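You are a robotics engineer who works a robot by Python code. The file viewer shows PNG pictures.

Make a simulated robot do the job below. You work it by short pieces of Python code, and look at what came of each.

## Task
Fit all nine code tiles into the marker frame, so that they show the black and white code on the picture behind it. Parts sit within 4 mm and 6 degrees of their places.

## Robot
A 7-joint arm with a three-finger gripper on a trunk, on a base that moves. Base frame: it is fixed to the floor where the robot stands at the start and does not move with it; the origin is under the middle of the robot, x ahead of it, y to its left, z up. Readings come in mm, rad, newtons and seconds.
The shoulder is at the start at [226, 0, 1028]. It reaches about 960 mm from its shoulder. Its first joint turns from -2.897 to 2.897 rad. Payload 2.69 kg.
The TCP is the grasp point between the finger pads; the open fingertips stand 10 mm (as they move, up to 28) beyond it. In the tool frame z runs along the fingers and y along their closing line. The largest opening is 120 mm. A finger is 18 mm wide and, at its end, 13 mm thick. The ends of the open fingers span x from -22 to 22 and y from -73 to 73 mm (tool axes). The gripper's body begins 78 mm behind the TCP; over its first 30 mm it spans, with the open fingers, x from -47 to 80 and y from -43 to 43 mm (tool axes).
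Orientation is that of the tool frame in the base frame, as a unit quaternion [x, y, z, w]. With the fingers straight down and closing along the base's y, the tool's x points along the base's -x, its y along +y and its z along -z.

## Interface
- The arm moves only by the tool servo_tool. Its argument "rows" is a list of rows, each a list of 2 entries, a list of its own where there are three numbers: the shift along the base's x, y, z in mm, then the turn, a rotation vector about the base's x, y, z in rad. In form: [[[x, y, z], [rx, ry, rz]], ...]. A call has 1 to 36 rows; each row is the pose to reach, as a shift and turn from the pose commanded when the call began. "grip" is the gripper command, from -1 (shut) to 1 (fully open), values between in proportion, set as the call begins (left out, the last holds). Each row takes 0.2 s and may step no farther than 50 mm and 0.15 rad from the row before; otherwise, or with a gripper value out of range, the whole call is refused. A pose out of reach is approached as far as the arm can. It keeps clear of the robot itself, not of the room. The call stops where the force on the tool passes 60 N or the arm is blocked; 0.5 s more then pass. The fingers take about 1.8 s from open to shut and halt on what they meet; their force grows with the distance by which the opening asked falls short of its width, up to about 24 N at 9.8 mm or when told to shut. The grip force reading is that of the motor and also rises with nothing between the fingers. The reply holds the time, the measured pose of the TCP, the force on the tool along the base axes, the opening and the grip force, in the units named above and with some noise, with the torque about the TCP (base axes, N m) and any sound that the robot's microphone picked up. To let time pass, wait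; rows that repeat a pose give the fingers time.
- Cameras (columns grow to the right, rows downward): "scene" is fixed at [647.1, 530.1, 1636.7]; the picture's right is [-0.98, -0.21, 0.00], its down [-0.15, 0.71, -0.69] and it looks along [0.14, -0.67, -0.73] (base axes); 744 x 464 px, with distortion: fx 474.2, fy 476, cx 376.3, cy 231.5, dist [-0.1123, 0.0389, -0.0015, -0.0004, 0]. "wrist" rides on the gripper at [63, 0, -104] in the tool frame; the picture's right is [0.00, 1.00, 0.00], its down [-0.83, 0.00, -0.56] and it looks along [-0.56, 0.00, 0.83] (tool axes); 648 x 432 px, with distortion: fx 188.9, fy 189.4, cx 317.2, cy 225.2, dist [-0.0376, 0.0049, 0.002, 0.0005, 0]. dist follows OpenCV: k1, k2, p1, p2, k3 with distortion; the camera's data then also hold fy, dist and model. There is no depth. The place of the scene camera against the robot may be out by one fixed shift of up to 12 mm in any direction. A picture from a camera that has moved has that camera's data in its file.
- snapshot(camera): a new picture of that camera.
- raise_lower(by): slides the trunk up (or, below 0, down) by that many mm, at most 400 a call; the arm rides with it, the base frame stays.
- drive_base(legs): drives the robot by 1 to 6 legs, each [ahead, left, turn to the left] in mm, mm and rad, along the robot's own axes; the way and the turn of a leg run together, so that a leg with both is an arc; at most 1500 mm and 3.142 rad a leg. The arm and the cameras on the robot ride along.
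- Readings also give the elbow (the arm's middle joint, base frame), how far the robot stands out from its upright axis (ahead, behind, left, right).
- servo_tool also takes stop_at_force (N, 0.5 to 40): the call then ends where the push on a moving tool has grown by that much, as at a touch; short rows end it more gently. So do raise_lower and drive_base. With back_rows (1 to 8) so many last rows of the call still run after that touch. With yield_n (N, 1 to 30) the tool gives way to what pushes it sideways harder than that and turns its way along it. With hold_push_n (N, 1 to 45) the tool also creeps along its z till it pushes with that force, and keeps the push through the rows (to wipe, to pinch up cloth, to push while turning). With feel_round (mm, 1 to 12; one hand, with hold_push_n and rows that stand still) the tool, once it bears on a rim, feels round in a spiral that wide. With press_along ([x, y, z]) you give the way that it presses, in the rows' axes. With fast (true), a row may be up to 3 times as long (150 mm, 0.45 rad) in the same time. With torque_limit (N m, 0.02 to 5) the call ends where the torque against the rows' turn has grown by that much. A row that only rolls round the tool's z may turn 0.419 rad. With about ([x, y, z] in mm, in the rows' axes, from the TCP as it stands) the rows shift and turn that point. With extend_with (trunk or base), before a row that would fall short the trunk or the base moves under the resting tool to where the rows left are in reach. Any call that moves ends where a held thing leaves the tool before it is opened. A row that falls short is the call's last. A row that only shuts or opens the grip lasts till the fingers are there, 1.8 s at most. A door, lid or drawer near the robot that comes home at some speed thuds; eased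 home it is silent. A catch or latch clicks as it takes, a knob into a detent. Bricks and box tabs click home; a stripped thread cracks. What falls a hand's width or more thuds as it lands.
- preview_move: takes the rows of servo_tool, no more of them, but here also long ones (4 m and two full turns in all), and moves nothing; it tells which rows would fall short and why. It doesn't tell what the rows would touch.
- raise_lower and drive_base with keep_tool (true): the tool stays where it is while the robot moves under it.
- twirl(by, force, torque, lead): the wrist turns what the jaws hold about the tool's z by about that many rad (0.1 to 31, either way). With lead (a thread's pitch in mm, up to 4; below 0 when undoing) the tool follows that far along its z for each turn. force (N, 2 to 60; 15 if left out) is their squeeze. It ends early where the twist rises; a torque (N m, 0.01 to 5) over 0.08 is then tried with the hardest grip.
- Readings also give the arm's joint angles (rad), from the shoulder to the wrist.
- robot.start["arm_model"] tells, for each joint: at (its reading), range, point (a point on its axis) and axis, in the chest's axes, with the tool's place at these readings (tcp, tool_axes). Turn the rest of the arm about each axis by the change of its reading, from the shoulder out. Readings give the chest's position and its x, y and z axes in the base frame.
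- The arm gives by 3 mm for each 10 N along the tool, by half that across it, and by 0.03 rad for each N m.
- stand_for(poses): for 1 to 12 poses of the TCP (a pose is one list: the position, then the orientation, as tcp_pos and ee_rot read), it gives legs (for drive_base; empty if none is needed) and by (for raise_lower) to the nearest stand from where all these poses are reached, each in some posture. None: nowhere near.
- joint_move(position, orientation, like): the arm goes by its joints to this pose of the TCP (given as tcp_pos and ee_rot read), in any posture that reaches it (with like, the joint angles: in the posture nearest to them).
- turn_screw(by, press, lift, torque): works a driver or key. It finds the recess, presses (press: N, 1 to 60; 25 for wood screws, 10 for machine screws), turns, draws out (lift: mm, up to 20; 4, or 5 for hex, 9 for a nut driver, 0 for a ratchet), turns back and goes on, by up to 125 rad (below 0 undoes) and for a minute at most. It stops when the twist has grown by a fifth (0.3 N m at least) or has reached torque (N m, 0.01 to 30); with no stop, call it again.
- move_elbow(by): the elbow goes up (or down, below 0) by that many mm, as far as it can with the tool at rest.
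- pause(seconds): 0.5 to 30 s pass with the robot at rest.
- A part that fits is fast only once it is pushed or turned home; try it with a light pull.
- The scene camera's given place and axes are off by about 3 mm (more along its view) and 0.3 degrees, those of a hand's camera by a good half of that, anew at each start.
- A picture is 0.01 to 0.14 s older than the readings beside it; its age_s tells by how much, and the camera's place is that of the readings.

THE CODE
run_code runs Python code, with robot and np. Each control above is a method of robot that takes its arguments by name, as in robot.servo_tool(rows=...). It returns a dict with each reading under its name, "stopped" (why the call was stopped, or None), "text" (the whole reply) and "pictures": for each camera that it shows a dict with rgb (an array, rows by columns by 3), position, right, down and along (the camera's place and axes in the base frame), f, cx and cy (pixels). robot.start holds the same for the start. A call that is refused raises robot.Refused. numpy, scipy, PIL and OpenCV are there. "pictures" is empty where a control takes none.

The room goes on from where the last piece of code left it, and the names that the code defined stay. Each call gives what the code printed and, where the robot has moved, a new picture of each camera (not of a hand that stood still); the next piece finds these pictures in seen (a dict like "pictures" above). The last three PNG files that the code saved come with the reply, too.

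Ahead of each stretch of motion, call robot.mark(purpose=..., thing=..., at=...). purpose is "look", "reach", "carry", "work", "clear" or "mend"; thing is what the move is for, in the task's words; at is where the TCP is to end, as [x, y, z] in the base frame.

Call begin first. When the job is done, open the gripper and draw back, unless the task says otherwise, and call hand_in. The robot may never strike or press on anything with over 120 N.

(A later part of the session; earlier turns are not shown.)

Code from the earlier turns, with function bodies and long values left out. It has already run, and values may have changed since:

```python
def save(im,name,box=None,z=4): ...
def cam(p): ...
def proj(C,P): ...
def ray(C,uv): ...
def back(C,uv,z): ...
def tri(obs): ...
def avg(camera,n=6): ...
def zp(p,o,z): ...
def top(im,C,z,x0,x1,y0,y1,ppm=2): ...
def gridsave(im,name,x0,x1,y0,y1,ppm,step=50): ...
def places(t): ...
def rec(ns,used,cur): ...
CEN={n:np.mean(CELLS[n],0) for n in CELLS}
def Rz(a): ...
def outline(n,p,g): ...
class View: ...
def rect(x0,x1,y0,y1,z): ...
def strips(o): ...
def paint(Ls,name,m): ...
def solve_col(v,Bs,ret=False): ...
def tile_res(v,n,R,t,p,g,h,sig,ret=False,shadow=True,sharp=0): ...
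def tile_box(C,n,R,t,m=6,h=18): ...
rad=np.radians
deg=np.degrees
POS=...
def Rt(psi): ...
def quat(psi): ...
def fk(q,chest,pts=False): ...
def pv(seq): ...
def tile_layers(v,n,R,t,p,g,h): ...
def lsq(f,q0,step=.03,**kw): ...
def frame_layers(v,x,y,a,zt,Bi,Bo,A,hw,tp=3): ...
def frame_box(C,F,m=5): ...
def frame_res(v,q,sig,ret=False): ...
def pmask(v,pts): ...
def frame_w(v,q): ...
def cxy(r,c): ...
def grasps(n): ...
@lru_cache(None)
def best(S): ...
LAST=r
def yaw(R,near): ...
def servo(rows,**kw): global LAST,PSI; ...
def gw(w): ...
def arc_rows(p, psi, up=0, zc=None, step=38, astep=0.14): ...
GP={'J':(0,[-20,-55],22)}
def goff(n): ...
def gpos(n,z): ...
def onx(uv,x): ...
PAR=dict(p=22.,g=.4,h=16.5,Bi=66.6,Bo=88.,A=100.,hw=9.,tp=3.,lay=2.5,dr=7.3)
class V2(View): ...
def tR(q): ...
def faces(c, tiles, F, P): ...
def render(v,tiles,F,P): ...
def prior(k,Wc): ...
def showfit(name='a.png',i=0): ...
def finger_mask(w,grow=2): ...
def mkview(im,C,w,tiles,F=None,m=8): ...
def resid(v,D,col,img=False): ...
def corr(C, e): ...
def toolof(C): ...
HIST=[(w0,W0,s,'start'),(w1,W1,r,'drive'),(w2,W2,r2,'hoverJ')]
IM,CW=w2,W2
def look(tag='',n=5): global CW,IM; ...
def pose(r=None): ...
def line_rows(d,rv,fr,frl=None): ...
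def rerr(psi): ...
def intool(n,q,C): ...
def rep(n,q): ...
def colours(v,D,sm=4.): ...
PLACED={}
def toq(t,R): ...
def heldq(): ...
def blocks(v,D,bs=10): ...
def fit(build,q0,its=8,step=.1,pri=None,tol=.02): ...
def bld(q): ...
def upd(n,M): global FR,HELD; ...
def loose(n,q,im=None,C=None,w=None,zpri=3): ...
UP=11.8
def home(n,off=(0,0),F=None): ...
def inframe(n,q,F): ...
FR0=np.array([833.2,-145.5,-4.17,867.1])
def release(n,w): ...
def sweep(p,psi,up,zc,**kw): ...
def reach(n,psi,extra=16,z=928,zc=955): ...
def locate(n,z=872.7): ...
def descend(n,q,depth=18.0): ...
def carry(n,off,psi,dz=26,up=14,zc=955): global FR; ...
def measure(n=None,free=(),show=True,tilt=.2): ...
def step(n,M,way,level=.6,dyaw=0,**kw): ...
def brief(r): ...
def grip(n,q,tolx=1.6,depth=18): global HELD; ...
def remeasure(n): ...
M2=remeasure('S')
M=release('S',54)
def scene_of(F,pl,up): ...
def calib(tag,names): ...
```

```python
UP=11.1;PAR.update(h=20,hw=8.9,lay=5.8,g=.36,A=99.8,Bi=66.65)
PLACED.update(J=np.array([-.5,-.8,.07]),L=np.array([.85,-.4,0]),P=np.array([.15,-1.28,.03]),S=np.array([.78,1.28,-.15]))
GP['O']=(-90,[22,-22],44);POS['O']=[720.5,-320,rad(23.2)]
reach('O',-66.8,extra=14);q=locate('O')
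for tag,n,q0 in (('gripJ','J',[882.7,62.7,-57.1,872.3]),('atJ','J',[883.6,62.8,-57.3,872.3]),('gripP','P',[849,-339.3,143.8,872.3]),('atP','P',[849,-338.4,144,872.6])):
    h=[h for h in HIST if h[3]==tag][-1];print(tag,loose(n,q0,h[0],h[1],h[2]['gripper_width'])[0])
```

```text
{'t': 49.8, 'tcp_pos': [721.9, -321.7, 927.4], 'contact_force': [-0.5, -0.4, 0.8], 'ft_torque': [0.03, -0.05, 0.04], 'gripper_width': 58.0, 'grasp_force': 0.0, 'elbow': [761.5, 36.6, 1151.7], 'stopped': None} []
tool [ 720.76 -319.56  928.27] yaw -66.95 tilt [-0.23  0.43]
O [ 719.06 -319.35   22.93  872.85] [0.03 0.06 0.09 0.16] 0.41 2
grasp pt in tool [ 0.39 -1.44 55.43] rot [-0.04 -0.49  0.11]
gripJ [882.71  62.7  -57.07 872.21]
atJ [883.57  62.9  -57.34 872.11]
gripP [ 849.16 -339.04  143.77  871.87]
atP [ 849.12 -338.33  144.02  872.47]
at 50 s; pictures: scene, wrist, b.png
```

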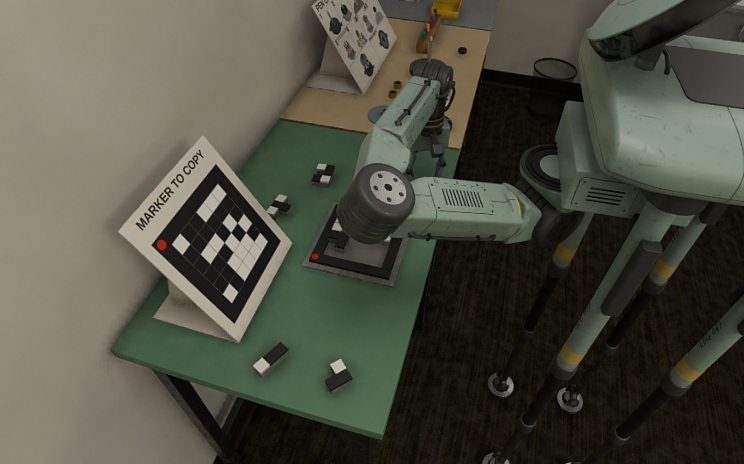

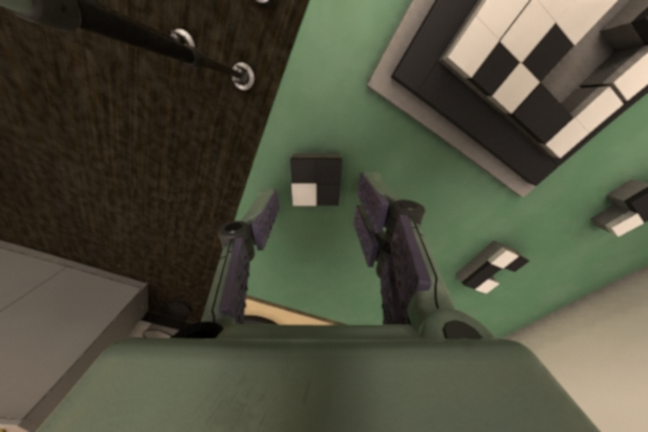

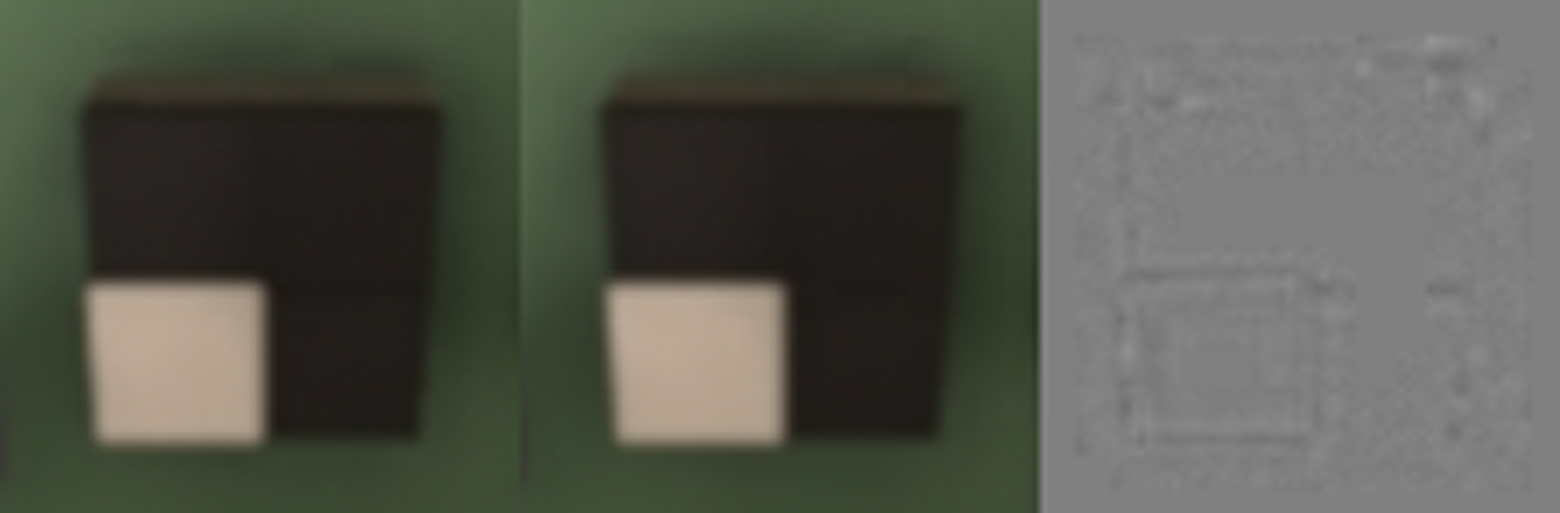

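```python
q=descend('O',q,19.2);q=grip('O',q,depth=19.2);M=carry('O',(.45,.45),-94.1,dz=25)
upd('O',M);M=remeasure('O')
```

```text
{'t': 51.1, 'tcp_pos': [719.8, -322.0, 892.1], 'contact_force': [0.2, -0.2, 0.2], 'ft_torque': [0.01, 0.0, 0.02], 'gripper_width': 58.0, 'grasp_force': 0.0, 'elbow': [765.7, 37.8, 1137.6], 'stopped': None} []
tool [ 718.2  -319.97  891.96] yaw -67.12 tilt [-0.17 -0.03]
O [ 718.03 -319.3    22.74  872.76] [0.03 0.05 0.08 0.11] 0.45 1
grasp pt in tool [ 0.67  0.17 19.2 ] rot [-0.17 -0.04  0.14]
{'t': 51.9, 'tcp_pos': [719.8, -322.1, 891.9], 'contact_force': [0.5, -0.7, -0.7], 'ft_torque': [0.0, -0.01, -0.02], 'gripper_width': 43.2, 'grasp_force': 17.4, 'elbow': [770.0, 35.9, 1137.0], 'stopped': None} ['mean force: [-0.16, -0.04, -0.04]']
tool [ 718.1  -319.98  891.86] yaw -67.12 tilt [-0.17 -0.04]
O [ 717.56 -319.58   22.81  872.64] [0.04 0.07 0.1  0.15] 0.52 2
grasp pt in tool [ 0.57 -0.29 19.23] rot [-0.17 -0.03  0.08]
{'t': 54.2, 'tcp_pos': [856.0, -170.2, 922.0], 'contact_force': [-0.5, 0.1, 0.2], 'ft_torque': [0.04, 0.02, 0.03], 'gripper_width': 43.2, 'grasp_force': 14.4, 'elbow': [675.6, 144.4, 1104.9], 'stopped': None} []
tool [ 857.24 -169.26  921.86] yaw -93.84 tilt [ 0.07 -0.15]
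frame [ 833.84 -144.44   -4.12  866.14    0.08   -0.14] rms 0.58 2
held O N,W,deg,dz [ 2.95 -0.61  0.07 25.18] tilt [-0.38 -0.09]
grasp pt in tool [ 0.46 -0.28 19.41] rot [-0.03 -0.22  0.21]
frame [ 833.83 -144.51   -4.12  866.15    0.16   -0.17] rms 0.55 7
   J [-0.64 -0.53 -0.02] sd [0.05 0.19 0.14]
   L [ 0.95  0.24 -0.68] sd [0.14 0.11 0.4 ]
   P [ 0.1  -1.11  0.18] sd [0.04 0.04 0.09]
   S [ 0.77  1.52 -0.37] sd [0.04 0.04 0.07]
held O N,W,deg,dz [ 2.97 -0.5   0.05 25.14] tilt [-0.49  0.02]
grasp pt in tool [ 0.45 -0.28 19.47] rot [ 0.07 -0.34  0.23]
at 54 s; pictures: scene, wrist, b.png, a.png
```

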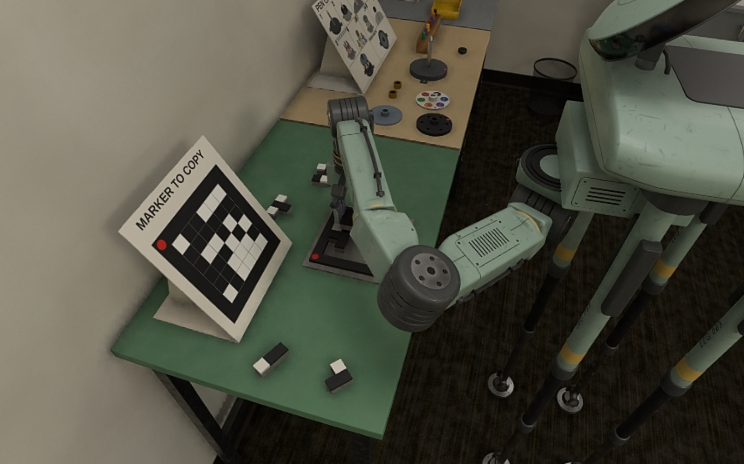

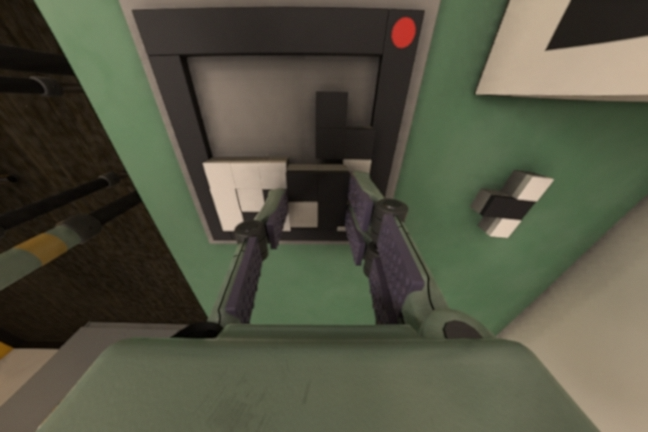

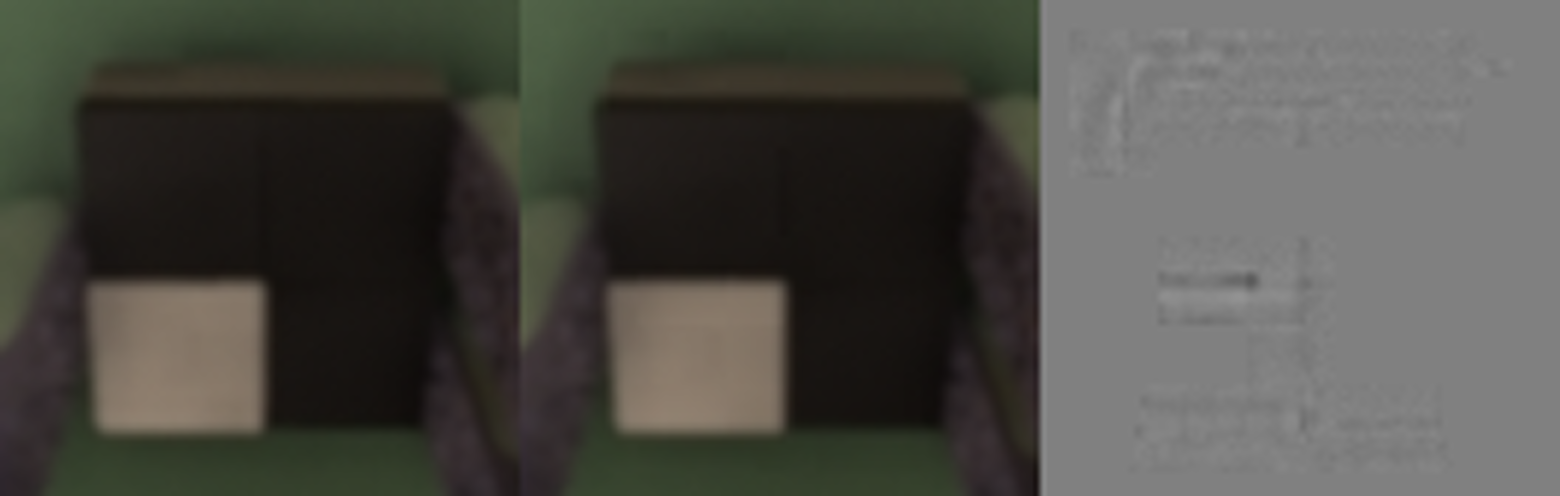

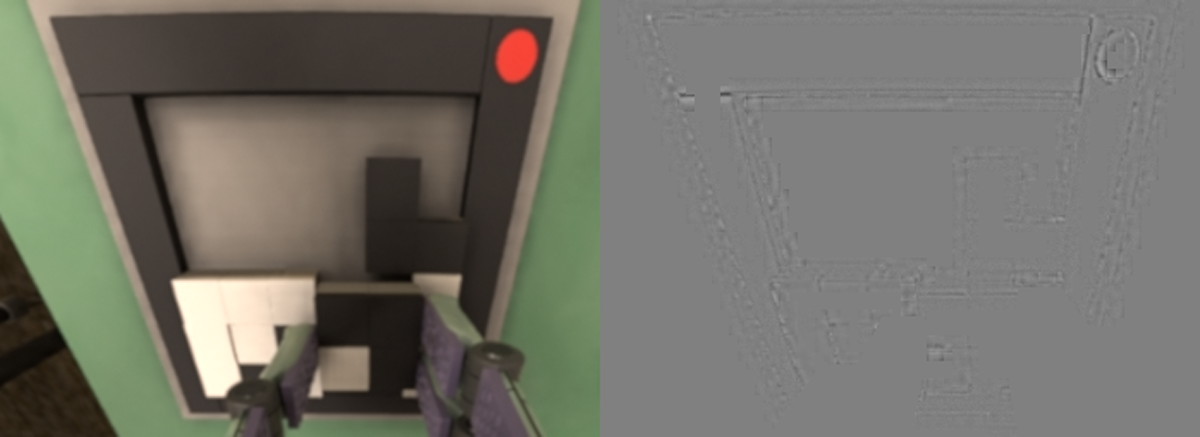

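```python
PLACED.update(J=np.array([-.55,-.7,.03]),L=np.array([.87,-.3,0]),P=np.array([.12,-1.2,.1]),S=np.array([.77,1.45,-.3]))
M=step('O',M,[(1,.5,23.5),(.5,.75,22),(.5,.75,22)],level=.5,dyaw=-.1)
```

```text
cmd [-2.41  1.32 -3.14] [ 0.32 -0.09 -0.15]
{'t': 54.9, 'tcp_pos': [853.0, -169.1, 919.9], 'contact_force': [-0.9, 0.2, 0.5], 'ft_torque': [0.02, 0.01, 0.02], 'gripper_width': 43.2, 'grasp_force': 14.6, 'elbow': [680.0, 146.1, 1104.5], 'stopped': None} []
tool [ 853.78 -167.39  919.54] yaw -94.34 tilt [0.07 0.42]
frame [ 833.28 -143.19   -4.13  866.92    0.13   -0.13] rms 0.57 2
held O N,W,deg,dz [-0.02 -0.06 -0.45 21.85] tilt [0.11 0.07]
grasp pt in tool [ 0.37 -0.3  19.69] rot [ 0.11 -0.32  0.24]
at 55 s; pictures: scene, wrist, a.png
```

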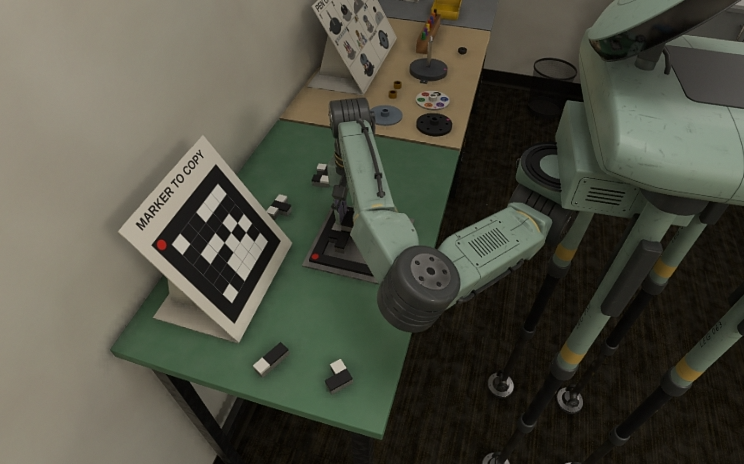

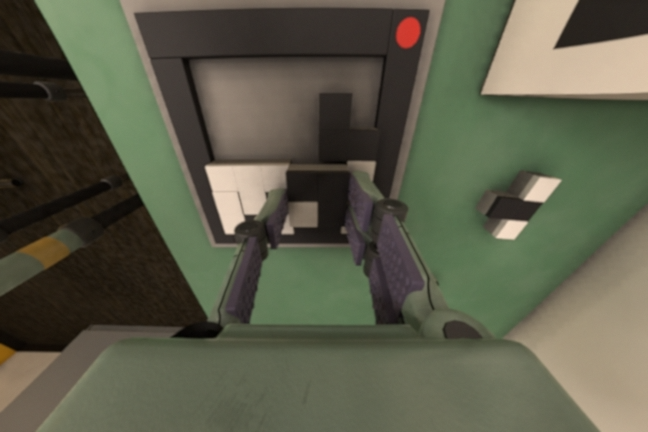

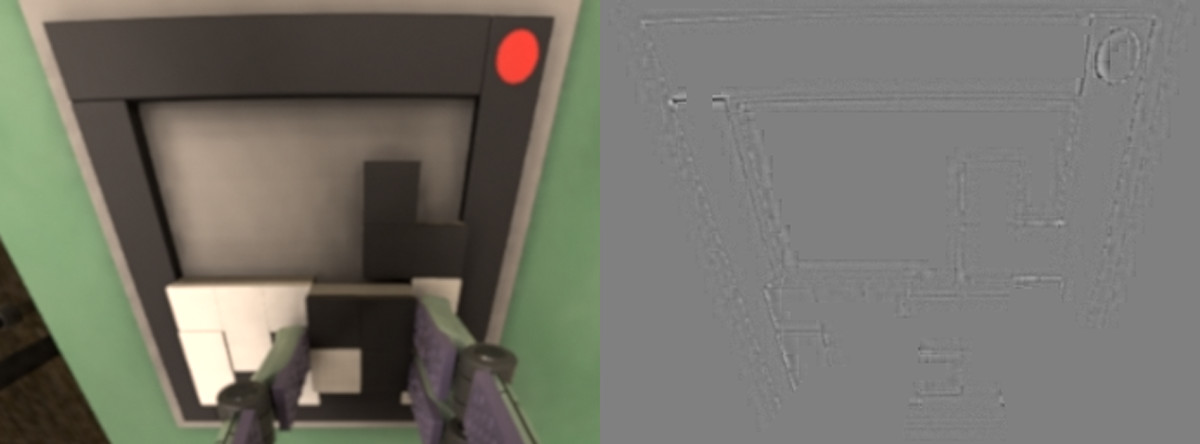

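```python
M=step('O',M,[(.35,.5,21),(.35,.5,19),(.35,.5,16),(.3,0,13),(.2,-.7,10.5),(.2,-.7,10.5)],level=0,dyaw=-.25,stop_at_force=4)
```

```text
cmd [  0.18  -0.66 -11.35] [ 0.  -0.   0.2]
{'t': 56.3, 'tcp_pos': [853.3, -169.8, 906.9], 'contact_force': [-0.9, -1.1, 0.1], 'ft_torque': [0.03, -0.02, 0.03], 'gripper_width': 43.2, 'grasp_force': 13.8, 'elbow': [681.2, 140.4, 1097.6], 'stopped': None} []
tool [ 853.34 -169.52  906.88] yaw -93.9 tilt [0.11 0.2 ]
frame [ 832.97 -144.72   -4.19  866.05   -0.04   -0.19] rms 0.61 2
held O N,W,deg,dz [-0.09 -0.82  0.09  9.95] tilt [0.07 0.13]
grasp pt in tool [ 0.36 -0.3  19.7 ] rot [ 0.23 -0.15  0.2 ]
at 56 s; pictures: scene, wrist, a.png
```

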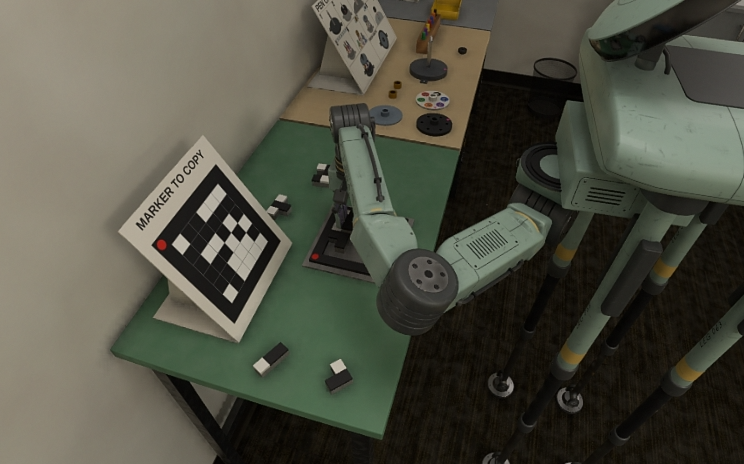

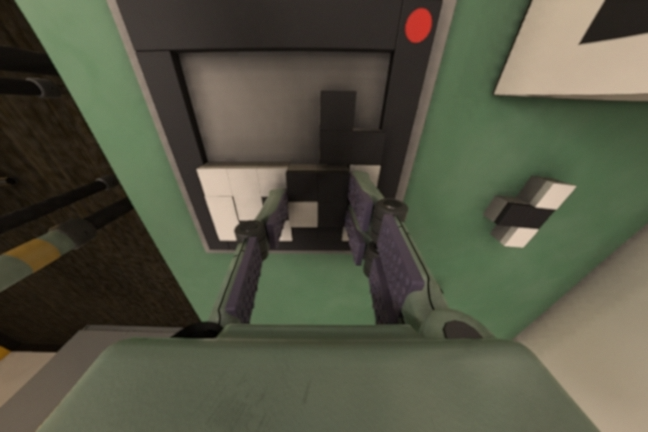

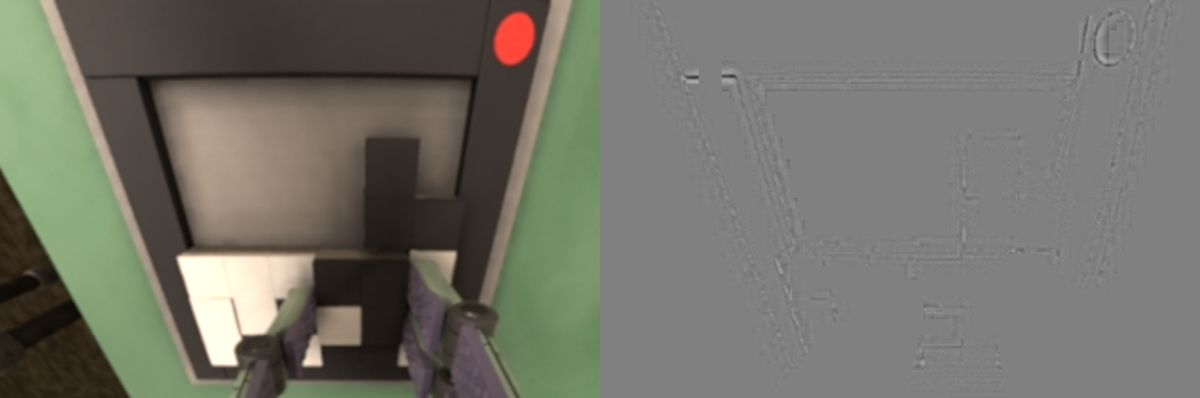

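```python
M=step('O',M,[(0,-.82,8.7),(0,-.82,7.7),(0,-.82,6.9),(0,-.82,6.2)],level=0,dyaw=.09,stop_at_force=2)
PLACED['O']=M['d'][:3].copy();upd('O',M);M=release('O',52)
```

```text
cmd [ 0.09 -0.   -3.75] [-0. -0. -0.]
{'t': 57.9, 'tcp_pos': [854.2, -169.1, 904.7], 'contact_force': [0.3, -0.4, -0.3], 'ft_torque': [-0.02, 0.0, 0.03], 'gripper_width': 43.2, 'grasp_force': 14.5, 'elbow': [681.9, 145.7, 1096.7], 'stopped': "stopped in row 4: the force on the tool changed by as much as was asked; the commanded pose now lies on the row's line, as far along as the tool got"} []
tool [ 853.58 -169.24  904.59] yaw -93.81 tilt [0.08 0.19]
frame [ 832.59 -144.68   -4.13  866.95   -0.01   -0.18] rms 0.6 7
held O N,W,deg,dz [ 0.48 -0.58  0.12  6.7 ] tilt [0.14 0.26]
grasp pt in tool [ 0.34 -0.3  19.77] rot [ 0.33 -0.08  0.2 ]
{'t': 58.5, 'tcp_pos': [854.2, -169.1, 904.7], 'contact_force': [-0.1, 0.0, -0.1], 'ft_torque': [0.0, -0.02, 0.02], 'gripper_width': 51.9, 'grasp_force': 0.0, 'elbow': [681.9, 145.7, 1096.7], 'stopped': None} ['mean force: [0.2, 0.16, 0.09]']
tool [ 853.58 -169.25  904.59] yaw -93.82 tilt [0.08 0.19]
frame [ 832.67 -144.69   -4.12  866.93    0.01   -0.13] rms 0.6 2
   J [-0.65 -0.76  0.11] sd [0.04 0.05 0.08]
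   L [ 0.8  -0.17 -0.22] sd [0.05 0.07 0.15]
   P [ 0.03 -1.19  0.35] sd [0.04 0.04 0.08]
   S [ 0.78  1.5  -0.33] sd [0.04 0.04 0.07]
   O [ 0.55 -0.6   0.32] sd [0.05 0.04 0.15]
at 59 s; pictures: scene, wrist, a.png
```

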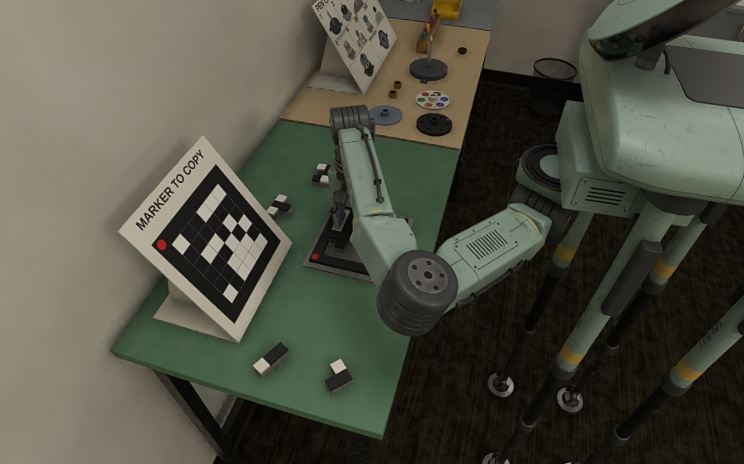

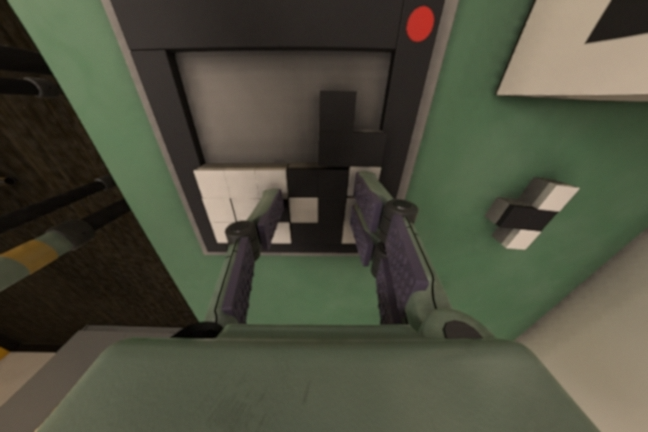

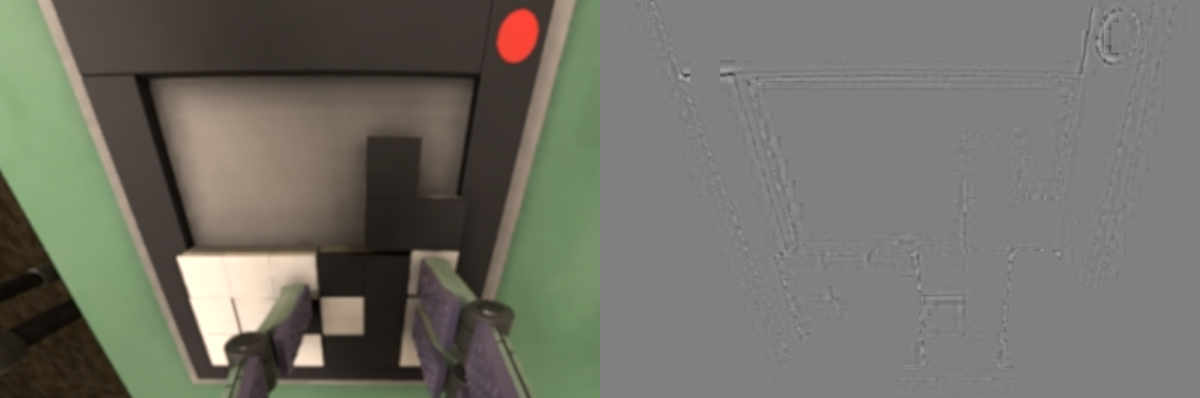

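```python
def prefit(n,tag):
    h=[h for h in HIST if h[3]==tag][-1];q=[POS[n][0],POS[n][1],deg(POS[n][2]),872.2]
    for i in range(3): o=loose(n,q,h[0],h[1],h[2]['gripper_width'],.05);q=o[0]
    print(n,*o);POS[n]=[q[0],q[1],rad(q[2])]
prefit('U','overO');prefit('T','overS');prefit('V','overL');prefit('I','overL')
GP['U']=(-90,[33,47],66)
reach('U',deg(POS['U'][2])-90,extra=14);q=locate('U',872.3)
```

```text
U [ 971.7  -337.02   90.61  872.18] [0.11 0.04 0.12 0.05] 0.47 0
T [1045.83 -203.19   80.74  872.23] [0.02 0.02 0.04 0.04] 0.53 0
V [794.59 178.27  43.6  872.37] [0.06 0.05 0.14 0.05] 2.8 1
I [ 926.97  174.61 -119.22  872.23] [0.12 0.07 0.29 0.05] 0.45 0
{'t': 61.8, 'tcp_pos': [969.1, -337.5, 927.4], 'contact_force': [0.2, -0.4, 0.7], 'ft_torque': [0.01, -0.02, -0.02], 'gripper_width': 79.9, 'grasp_force': 0.1, 'elbow': [798.0, -23.7, 1140.4], 'stopped': None} []
tool [ 969.83 -336.54  926.09] yaw 0.57 tilt [-0.2  0.3]
U [ 971.57 -336.63   90.81  871.11] [0.05 0.03 0.05 0.12] 0.59 2
grasp pt in tool [-1.13 -0.4  54.98] rot [ 0.3  -0.2  -0.24]
at 62 s; pictures: scene, wrist, b.png
```

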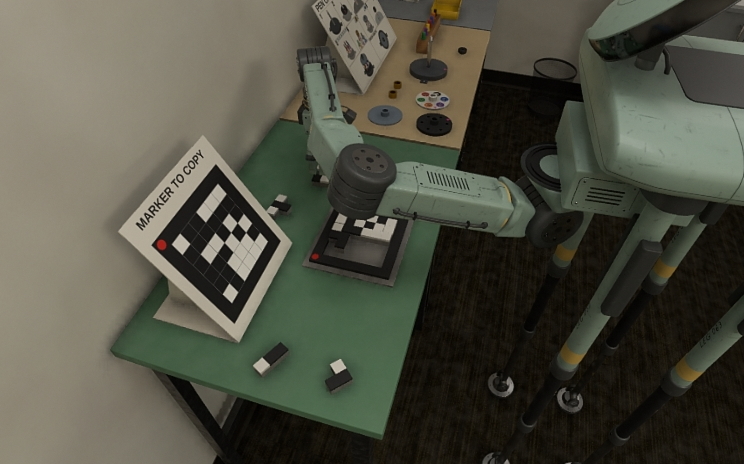

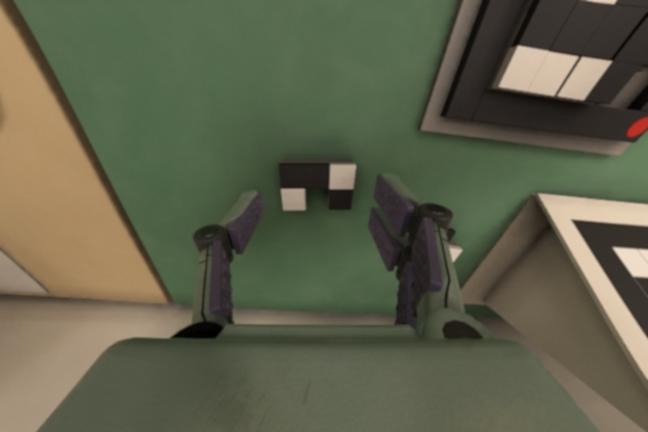

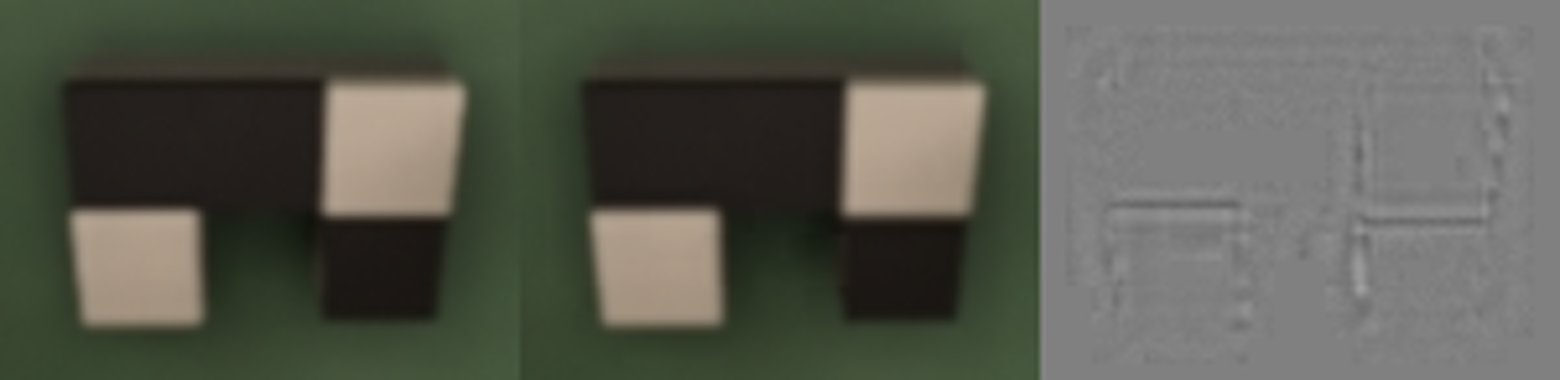

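```python
def locate(n,z=872.3):
    q=[POS[n][0],POS[n][1],deg(POS[n][2]),z]
    for i in range(2): o=loose(n,[*q[:3],z],zpri=.5);q=o[0]
    print(n,*o);rep(n,q);POS[n]=[q[0],q[1],rad(q[2])];return q
q=descend('U',q,17.2);q=grip('U',q,depth=17.2);M=carry('U',(.9,2.8),-94.1,dz=25)
upd('U',M);M=measure('U',free=['S'])
```

```text
{'t': 63.0, 'tcp_pos': [970.7, -338.0, 889.9], 'contact_force': [0.3, 0.4, 0.4], 'ft_torque': [0.01, -0.02, 0.02], 'gripper_width': 79.9, 'grasp_force': 0.0, 'elbow': [797.8, -17.8, 1121.2], 'stopped': None} []
tool [ 971.48 -335.54  889.75] yaw 0.42 tilt [ 0.05 -0.22]
U [ 972.44 -336.31   90.73  872.  ] [0.04 0.02 0.04 0.08] 0.48 2
grasp pt in tool [-0.13 -0.71 17.75] rot [-0.22  0.05 -0.31]
{'t': 63.7, 'tcp_pos': [970.7, -338.0, 890.0], 'contact_force': [0.4, -0.1, 0.0], 'ft_torque': [-0.03, 0.0, -0.01], 'gripper_width': 65.8, 'grasp_force': 16.4, 'elbow': [797.8, -17.8, 1121.2], 'stopped': None} ['mean force: [0.16, 0.06, 0.03]']
tool [ 971.49 -335.45  889.86] yaw 0.42 tilt [ 0.05 -0.22]
U [ 972.52 -335.62   90.53  871.95] [0.06 0.03 0.05 0.1 ] 0.5 2
grasp pt in tool [-0.21 -0.11 17.9 ] rot [-0.22  0.05 -0.11]
{'t': 66.9, 'tcp_pos': [870.6, -99.5, 920.0], 'contact_force': [-0.2, 0.3, 0.1], 'ft_torque': [0.05, 0.0, -0.01], 'gripper_width': 65.8, 'grasp_force': 14.6, 'elbow': [633.9, 166.7, 1099.2], 'stopped': None} []
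tool [871.3  -98.6  920.65] yaw -93.66 tilt [ 0.22 -0.05]
frame [ 832.53 -144.61   -4.18  866.16    0.13   -0.15] rms 0.52 2
held U N,W,deg,dz [ 2.37  1.43  0.54 25.02] tilt [-0.06 -0.24]
grasp pt in tool [-0.35 -0.12 18.17] rot [-0.02 -0.01 -0.02]
frame [ 832.53 -144.6    -4.18  866.17    0.15   -0.18] rms 0.52 2
   S [ 0.71  1.52 -0.11] sd [0.1  0.07 0.22]
held U N,W,deg,dz [ 2.41  1.37  0.46 24.86] tilt [-0.06 -0.07]
grasp pt in tool [-0.41 -0.1  18.28] rot [ 0.15 -0.01  0.05]
at 67 s; pictures: scene, wrist, a.png
```

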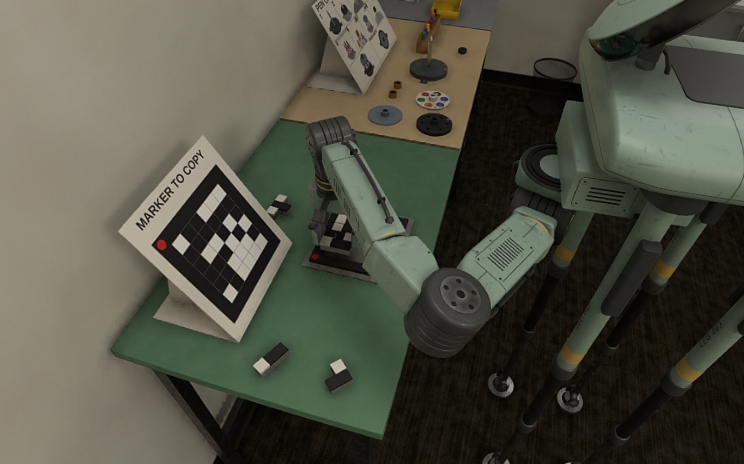

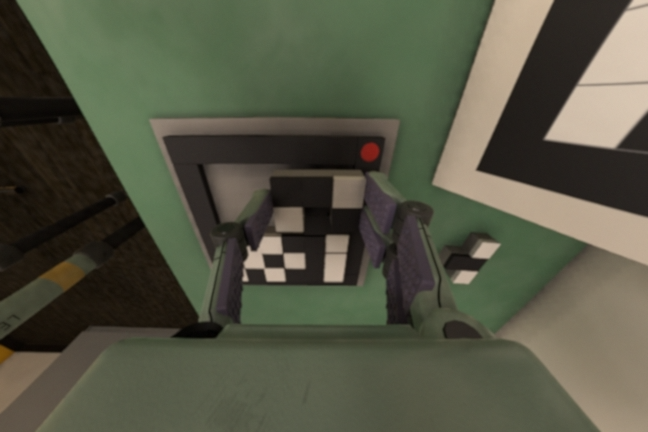

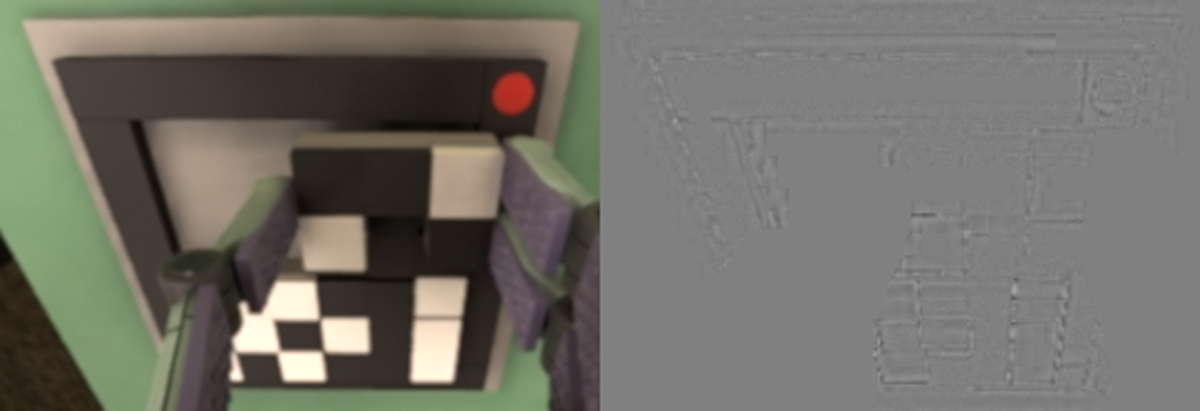

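```python
M=step('U',M,[(1.3,2.3,23.5),(1.05,2.6,22),(1.05,2.6,22)],level=0,dyaw=.05)
```

```text
cmd [-1.26  1.32 -2.86] [ 0.   -0.   -0.41]
{'t': 67.7, 'tcp_pos': [871.3, -97.7, 919.2], 'contact_force': [0.0, -0.1, -0.1], 'ft_torque': [0.01, 0.0, -0.02], 'gripper_width': 65.8, 'grasp_force': 14.1, 'elbow': [631.8, 172.3, 1095.7], 'stopped': None} []
tool [871.   -98.55 919.04] yaw -94.24 tilt [ 0.18 -0.05]
frame [ 833.08 -145.3    -4.12  867.12    0.2    -0.11] rms 0.54 2
held U N,W,deg,dz [ 1.48  1.98 -0.22 22.14] tilt [-0.01  0.16]
grasp pt in tool [-0.49 -0.09 18.45] rot [0.35 0.02 0.1 ]
at 68 s; pictures: scene, wrist, a.png
```

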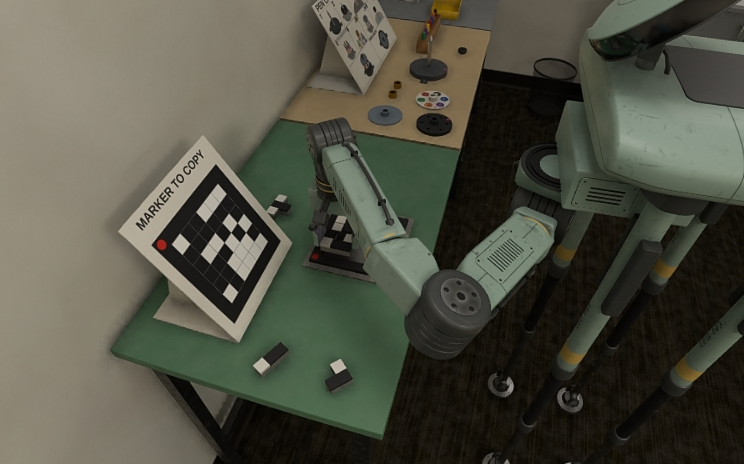

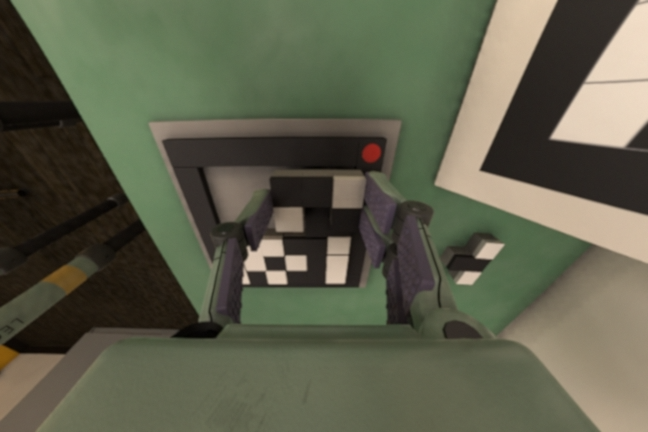

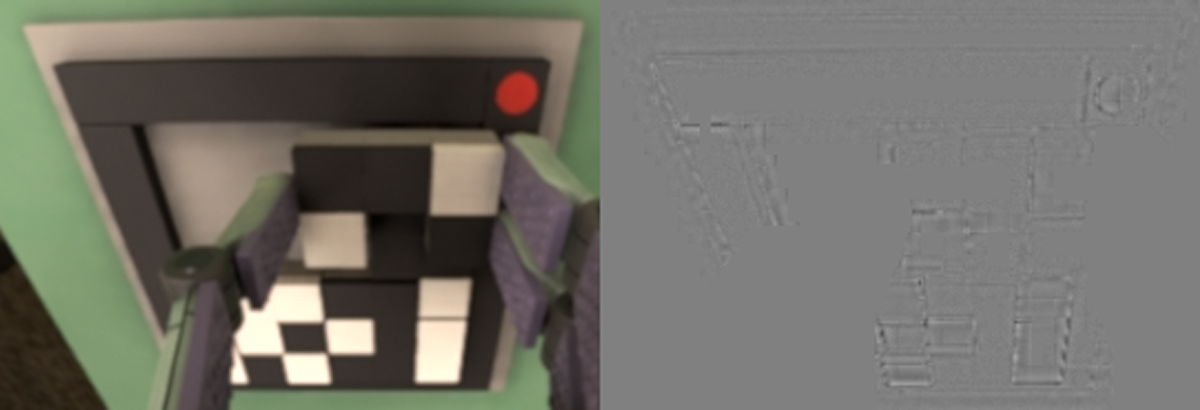

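```python
M=step('U',M,[(.85,2.1,21.3),(.85,2.1,19.5),(.85,2,17),(.6,1.2,14),(.2,.2,12),(.1,-.1,11.2),(.1,-.1,11.2)],level=0,dyaw=-.1,stop_at_force=4)
```

```text
cmd [ -1.53  -1.97 -10.94] [ 0.   -0.    0.12]
{'t': 69.4, 'tcp_pos': [868.0, -100.0, 908.1], 'contact_force': [0.6, 0.6, -1.2], 'ft_torque': [0.02, -0.02, 0.03], 'gripper_width': 65.8, 'grasp_force': 14.5, 'elbow': [635.5, 171.8, 1092.5], 'stopped': None} []
tool [ 868.89 -100.27  908.66] yaw -94.32 tilt [ 0.22 -0.07]
frame [ 832.62 -145.52   -4.16  867.82    0.22   -0.34] rms 0.62 2
held U N,W,deg,dz [-0.02  0.43 -0.27 11.09] tilt [0.08 0.23]
grasp pt in tool [-0.4  -0.1  18.27] rot [0.46 0.11 0.11]
at 69 s; pictures: scene, wrist, a.png
```

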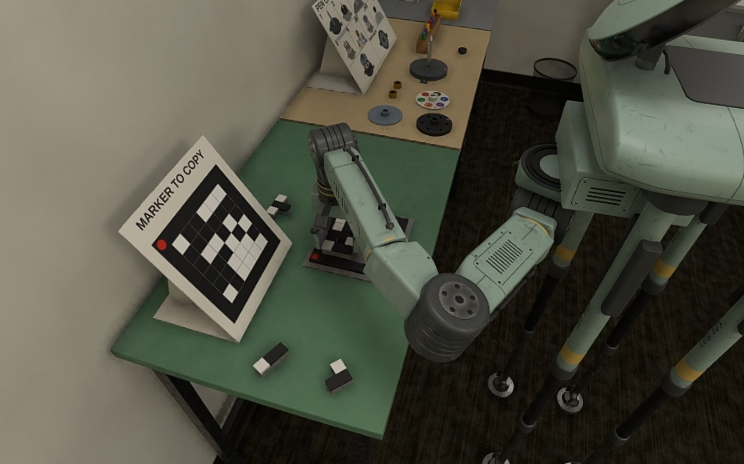

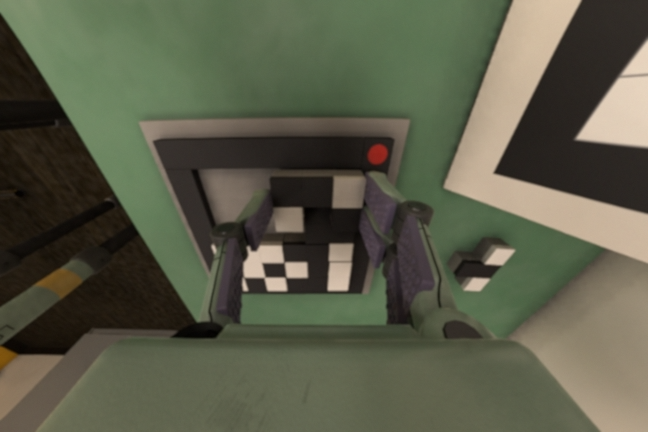

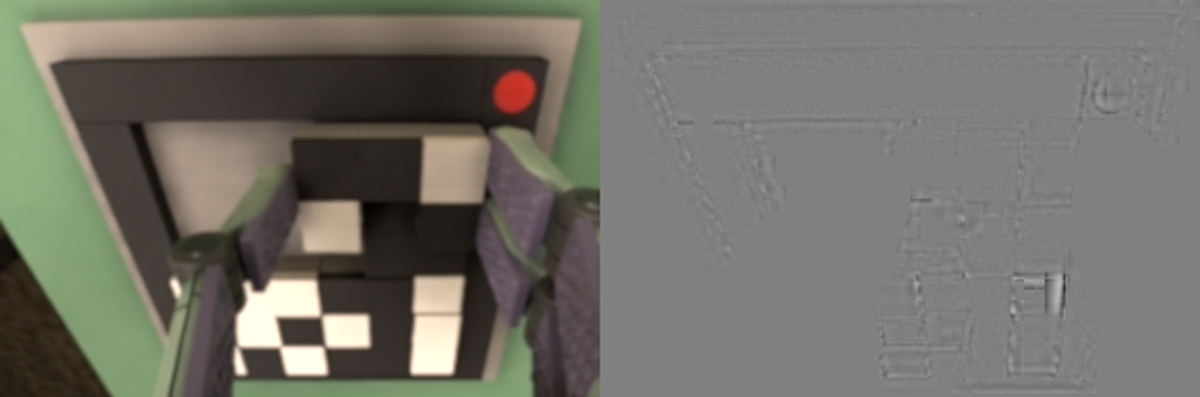

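```python
upd('U',M);M=measure('U',free=['S']);PLACED['S']=M['S']
M=step('U',M,[(0,-.25,10.3),(0,-.25,8),(.2,0,5),(.9,.8,2.5),(.9,.8,1.4),(.9,.8,.3),(.9,.8,.3)],level=0,dyaw=-.05,stop_at_force=6)
```

```text
frame [ 832.69 -145.52   -4.18  867.77    0.16   -0.18] rms 0.52 6
   S [-0.32  0.72  0.52] sd [0.06 0.06 0.15]
held U N,W,deg,dz [-0.15  0.46 -0.24 11.39] tilt [0.09 0.26]
grasp pt in tool [-0.35 -0.09 18.16] rot [0.49 0.12 0.11]
cmd [  1.07   0.26 -11.09] [ 0.   -0.    0.19]
{'t': 70.9, 'tcp_pos': [868.6, -101.0, 895.8], 'contact_force': [-0.5, -0.6, -1.2], 'ft_torque': [0.03, 0.04, 0.01], 'gripper_width': 65.8, 'grasp_force': 14.0, 'elbow': [634.3, 172.7, 1083.6], 'stopped': None} []
tool [869.63 -98.92 897.88] yaw -94.22 tilt [ 0.19 -0.09]
frame [ 832.68 -144.46   -4.13  868.41    0.15   -0.19] rms 0.65 7
held U N,W,deg,dz [ 0.6   0.55 -0.23 -0.42] tilt [-0.04  0.34]
grasp pt in tool [-0.55 -0.07 18.56] rot [0.53 0.01 0.14]
at 71 s; pictures: scene, wrist, a.png
```

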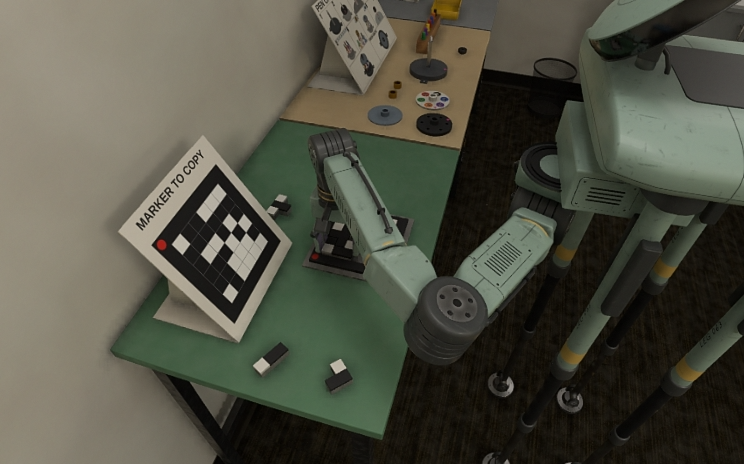

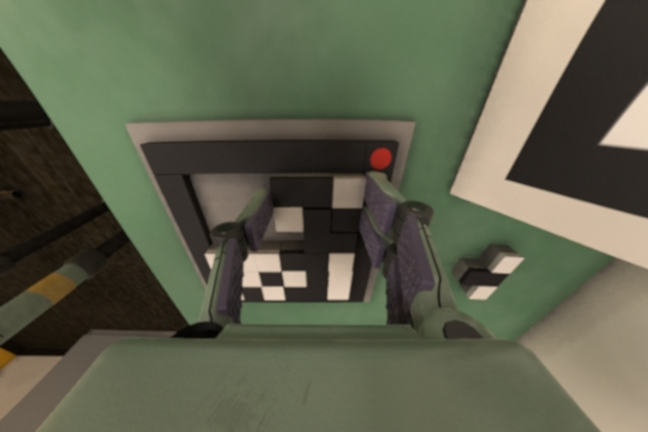

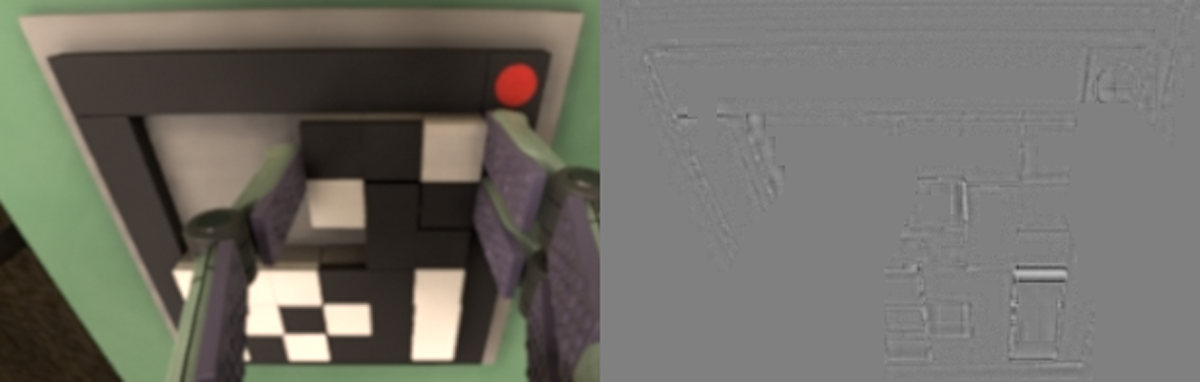

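```python
PLACED['U']=M['d'][:3].copy();PLACED['S']=np.array([0,-.3,0.]);upd('U',M);M=release('U',74)
GP['I']=(0,[-33,55],22);POS['I']=[924.5,173,rad(-119.5)]
servo([[[0,0,6],[0,0,0]],[[0,0,22],[0,0,0]]]);look('up',1)
robot.mark(purpose='reach',thing='code tile (I shape)',at=gpos('I',890).tolist())
sweep(gpos('I',928),rad(-119.5),0,950,grip=gw(38));look('overI');q=locate('I')
```

```text
{'t': 71.9, 'tcp_pos': [868.6, -101.0, 895.8], 'contact_force': [0.3, -0.3, -0.2], 'ft_torque': [-0.05, 0.0, -0.01], 'gripper_width': 73.8, 'grasp_force': 0.1, 'elbow': [634.3, 172.7, 1083.6], 'stopped': None} ['mean force: [0.07, 0.01, -0.05]']
tool [869.01 -99.74 896.28] yaw -93.82 tilt [ 0.1  -0.08]
frame [ 832.37 -145.39   -4.01  866.88    0.08    0.12] rms 0.48 2
   J [-0.77 -0.66 -0.08] sd [0.07 0.14 0.24]
   L [ 0.45 -0.13 -0.15] sd [0.05 0.11 0.14]
   P [-0.22 -1.01  0.15] sd [0.06 0.07 0.16]
   S [-0.31 -0.73 -0.14] sd [0.06 0.05 0.12]
   O [ 0.07 -0.69  0.4 ] sd [0.06 0.06 0.16]
   U [0.17 0.71 0.22] sd [0.05 0.03 0.06]
{'t': 72.7, 'tcp_pos': [868.5, -100.4, 920.2], 'contact_force': [0.0, -0.5, -0.1], 'ft_torque': [0.04, 0.01, 0.01], 'gripper_width': 73.8, 'grasp_force': 0.1, 'elbow': [633.8, 167.6, 1099.5], 'stopped': None} []
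tool [869.3  -97.94 918.47] yaw -94.02 tilt [0.21 0.02]
{'t': 75.0, 'tcp_pos': [923.9, 170.3, 928.4], 'contact_force': [1.0, 0.0, 0.2], 'ft_torque': [0.01, 0.02, -0.02], 'gripper_width': 38.4, 'grasp_force': 0.1, 'elbow': [570.8, 194.8, 1095.4], 'stopped': None} []
tool [924.6  171.64 928.23] yaw -119.49 tilt [-0.24 -0.21]
I [ 923.63  174.13 -119.79  872.42] [0.04 0.06 0.07 0.17] 0.55 1
grasp pt in tool [ 1.98 -1.96 55.8 ] rot [-0.11  0.3   0.31]
at 75 s; pictures: scene, wrist, a.png
```

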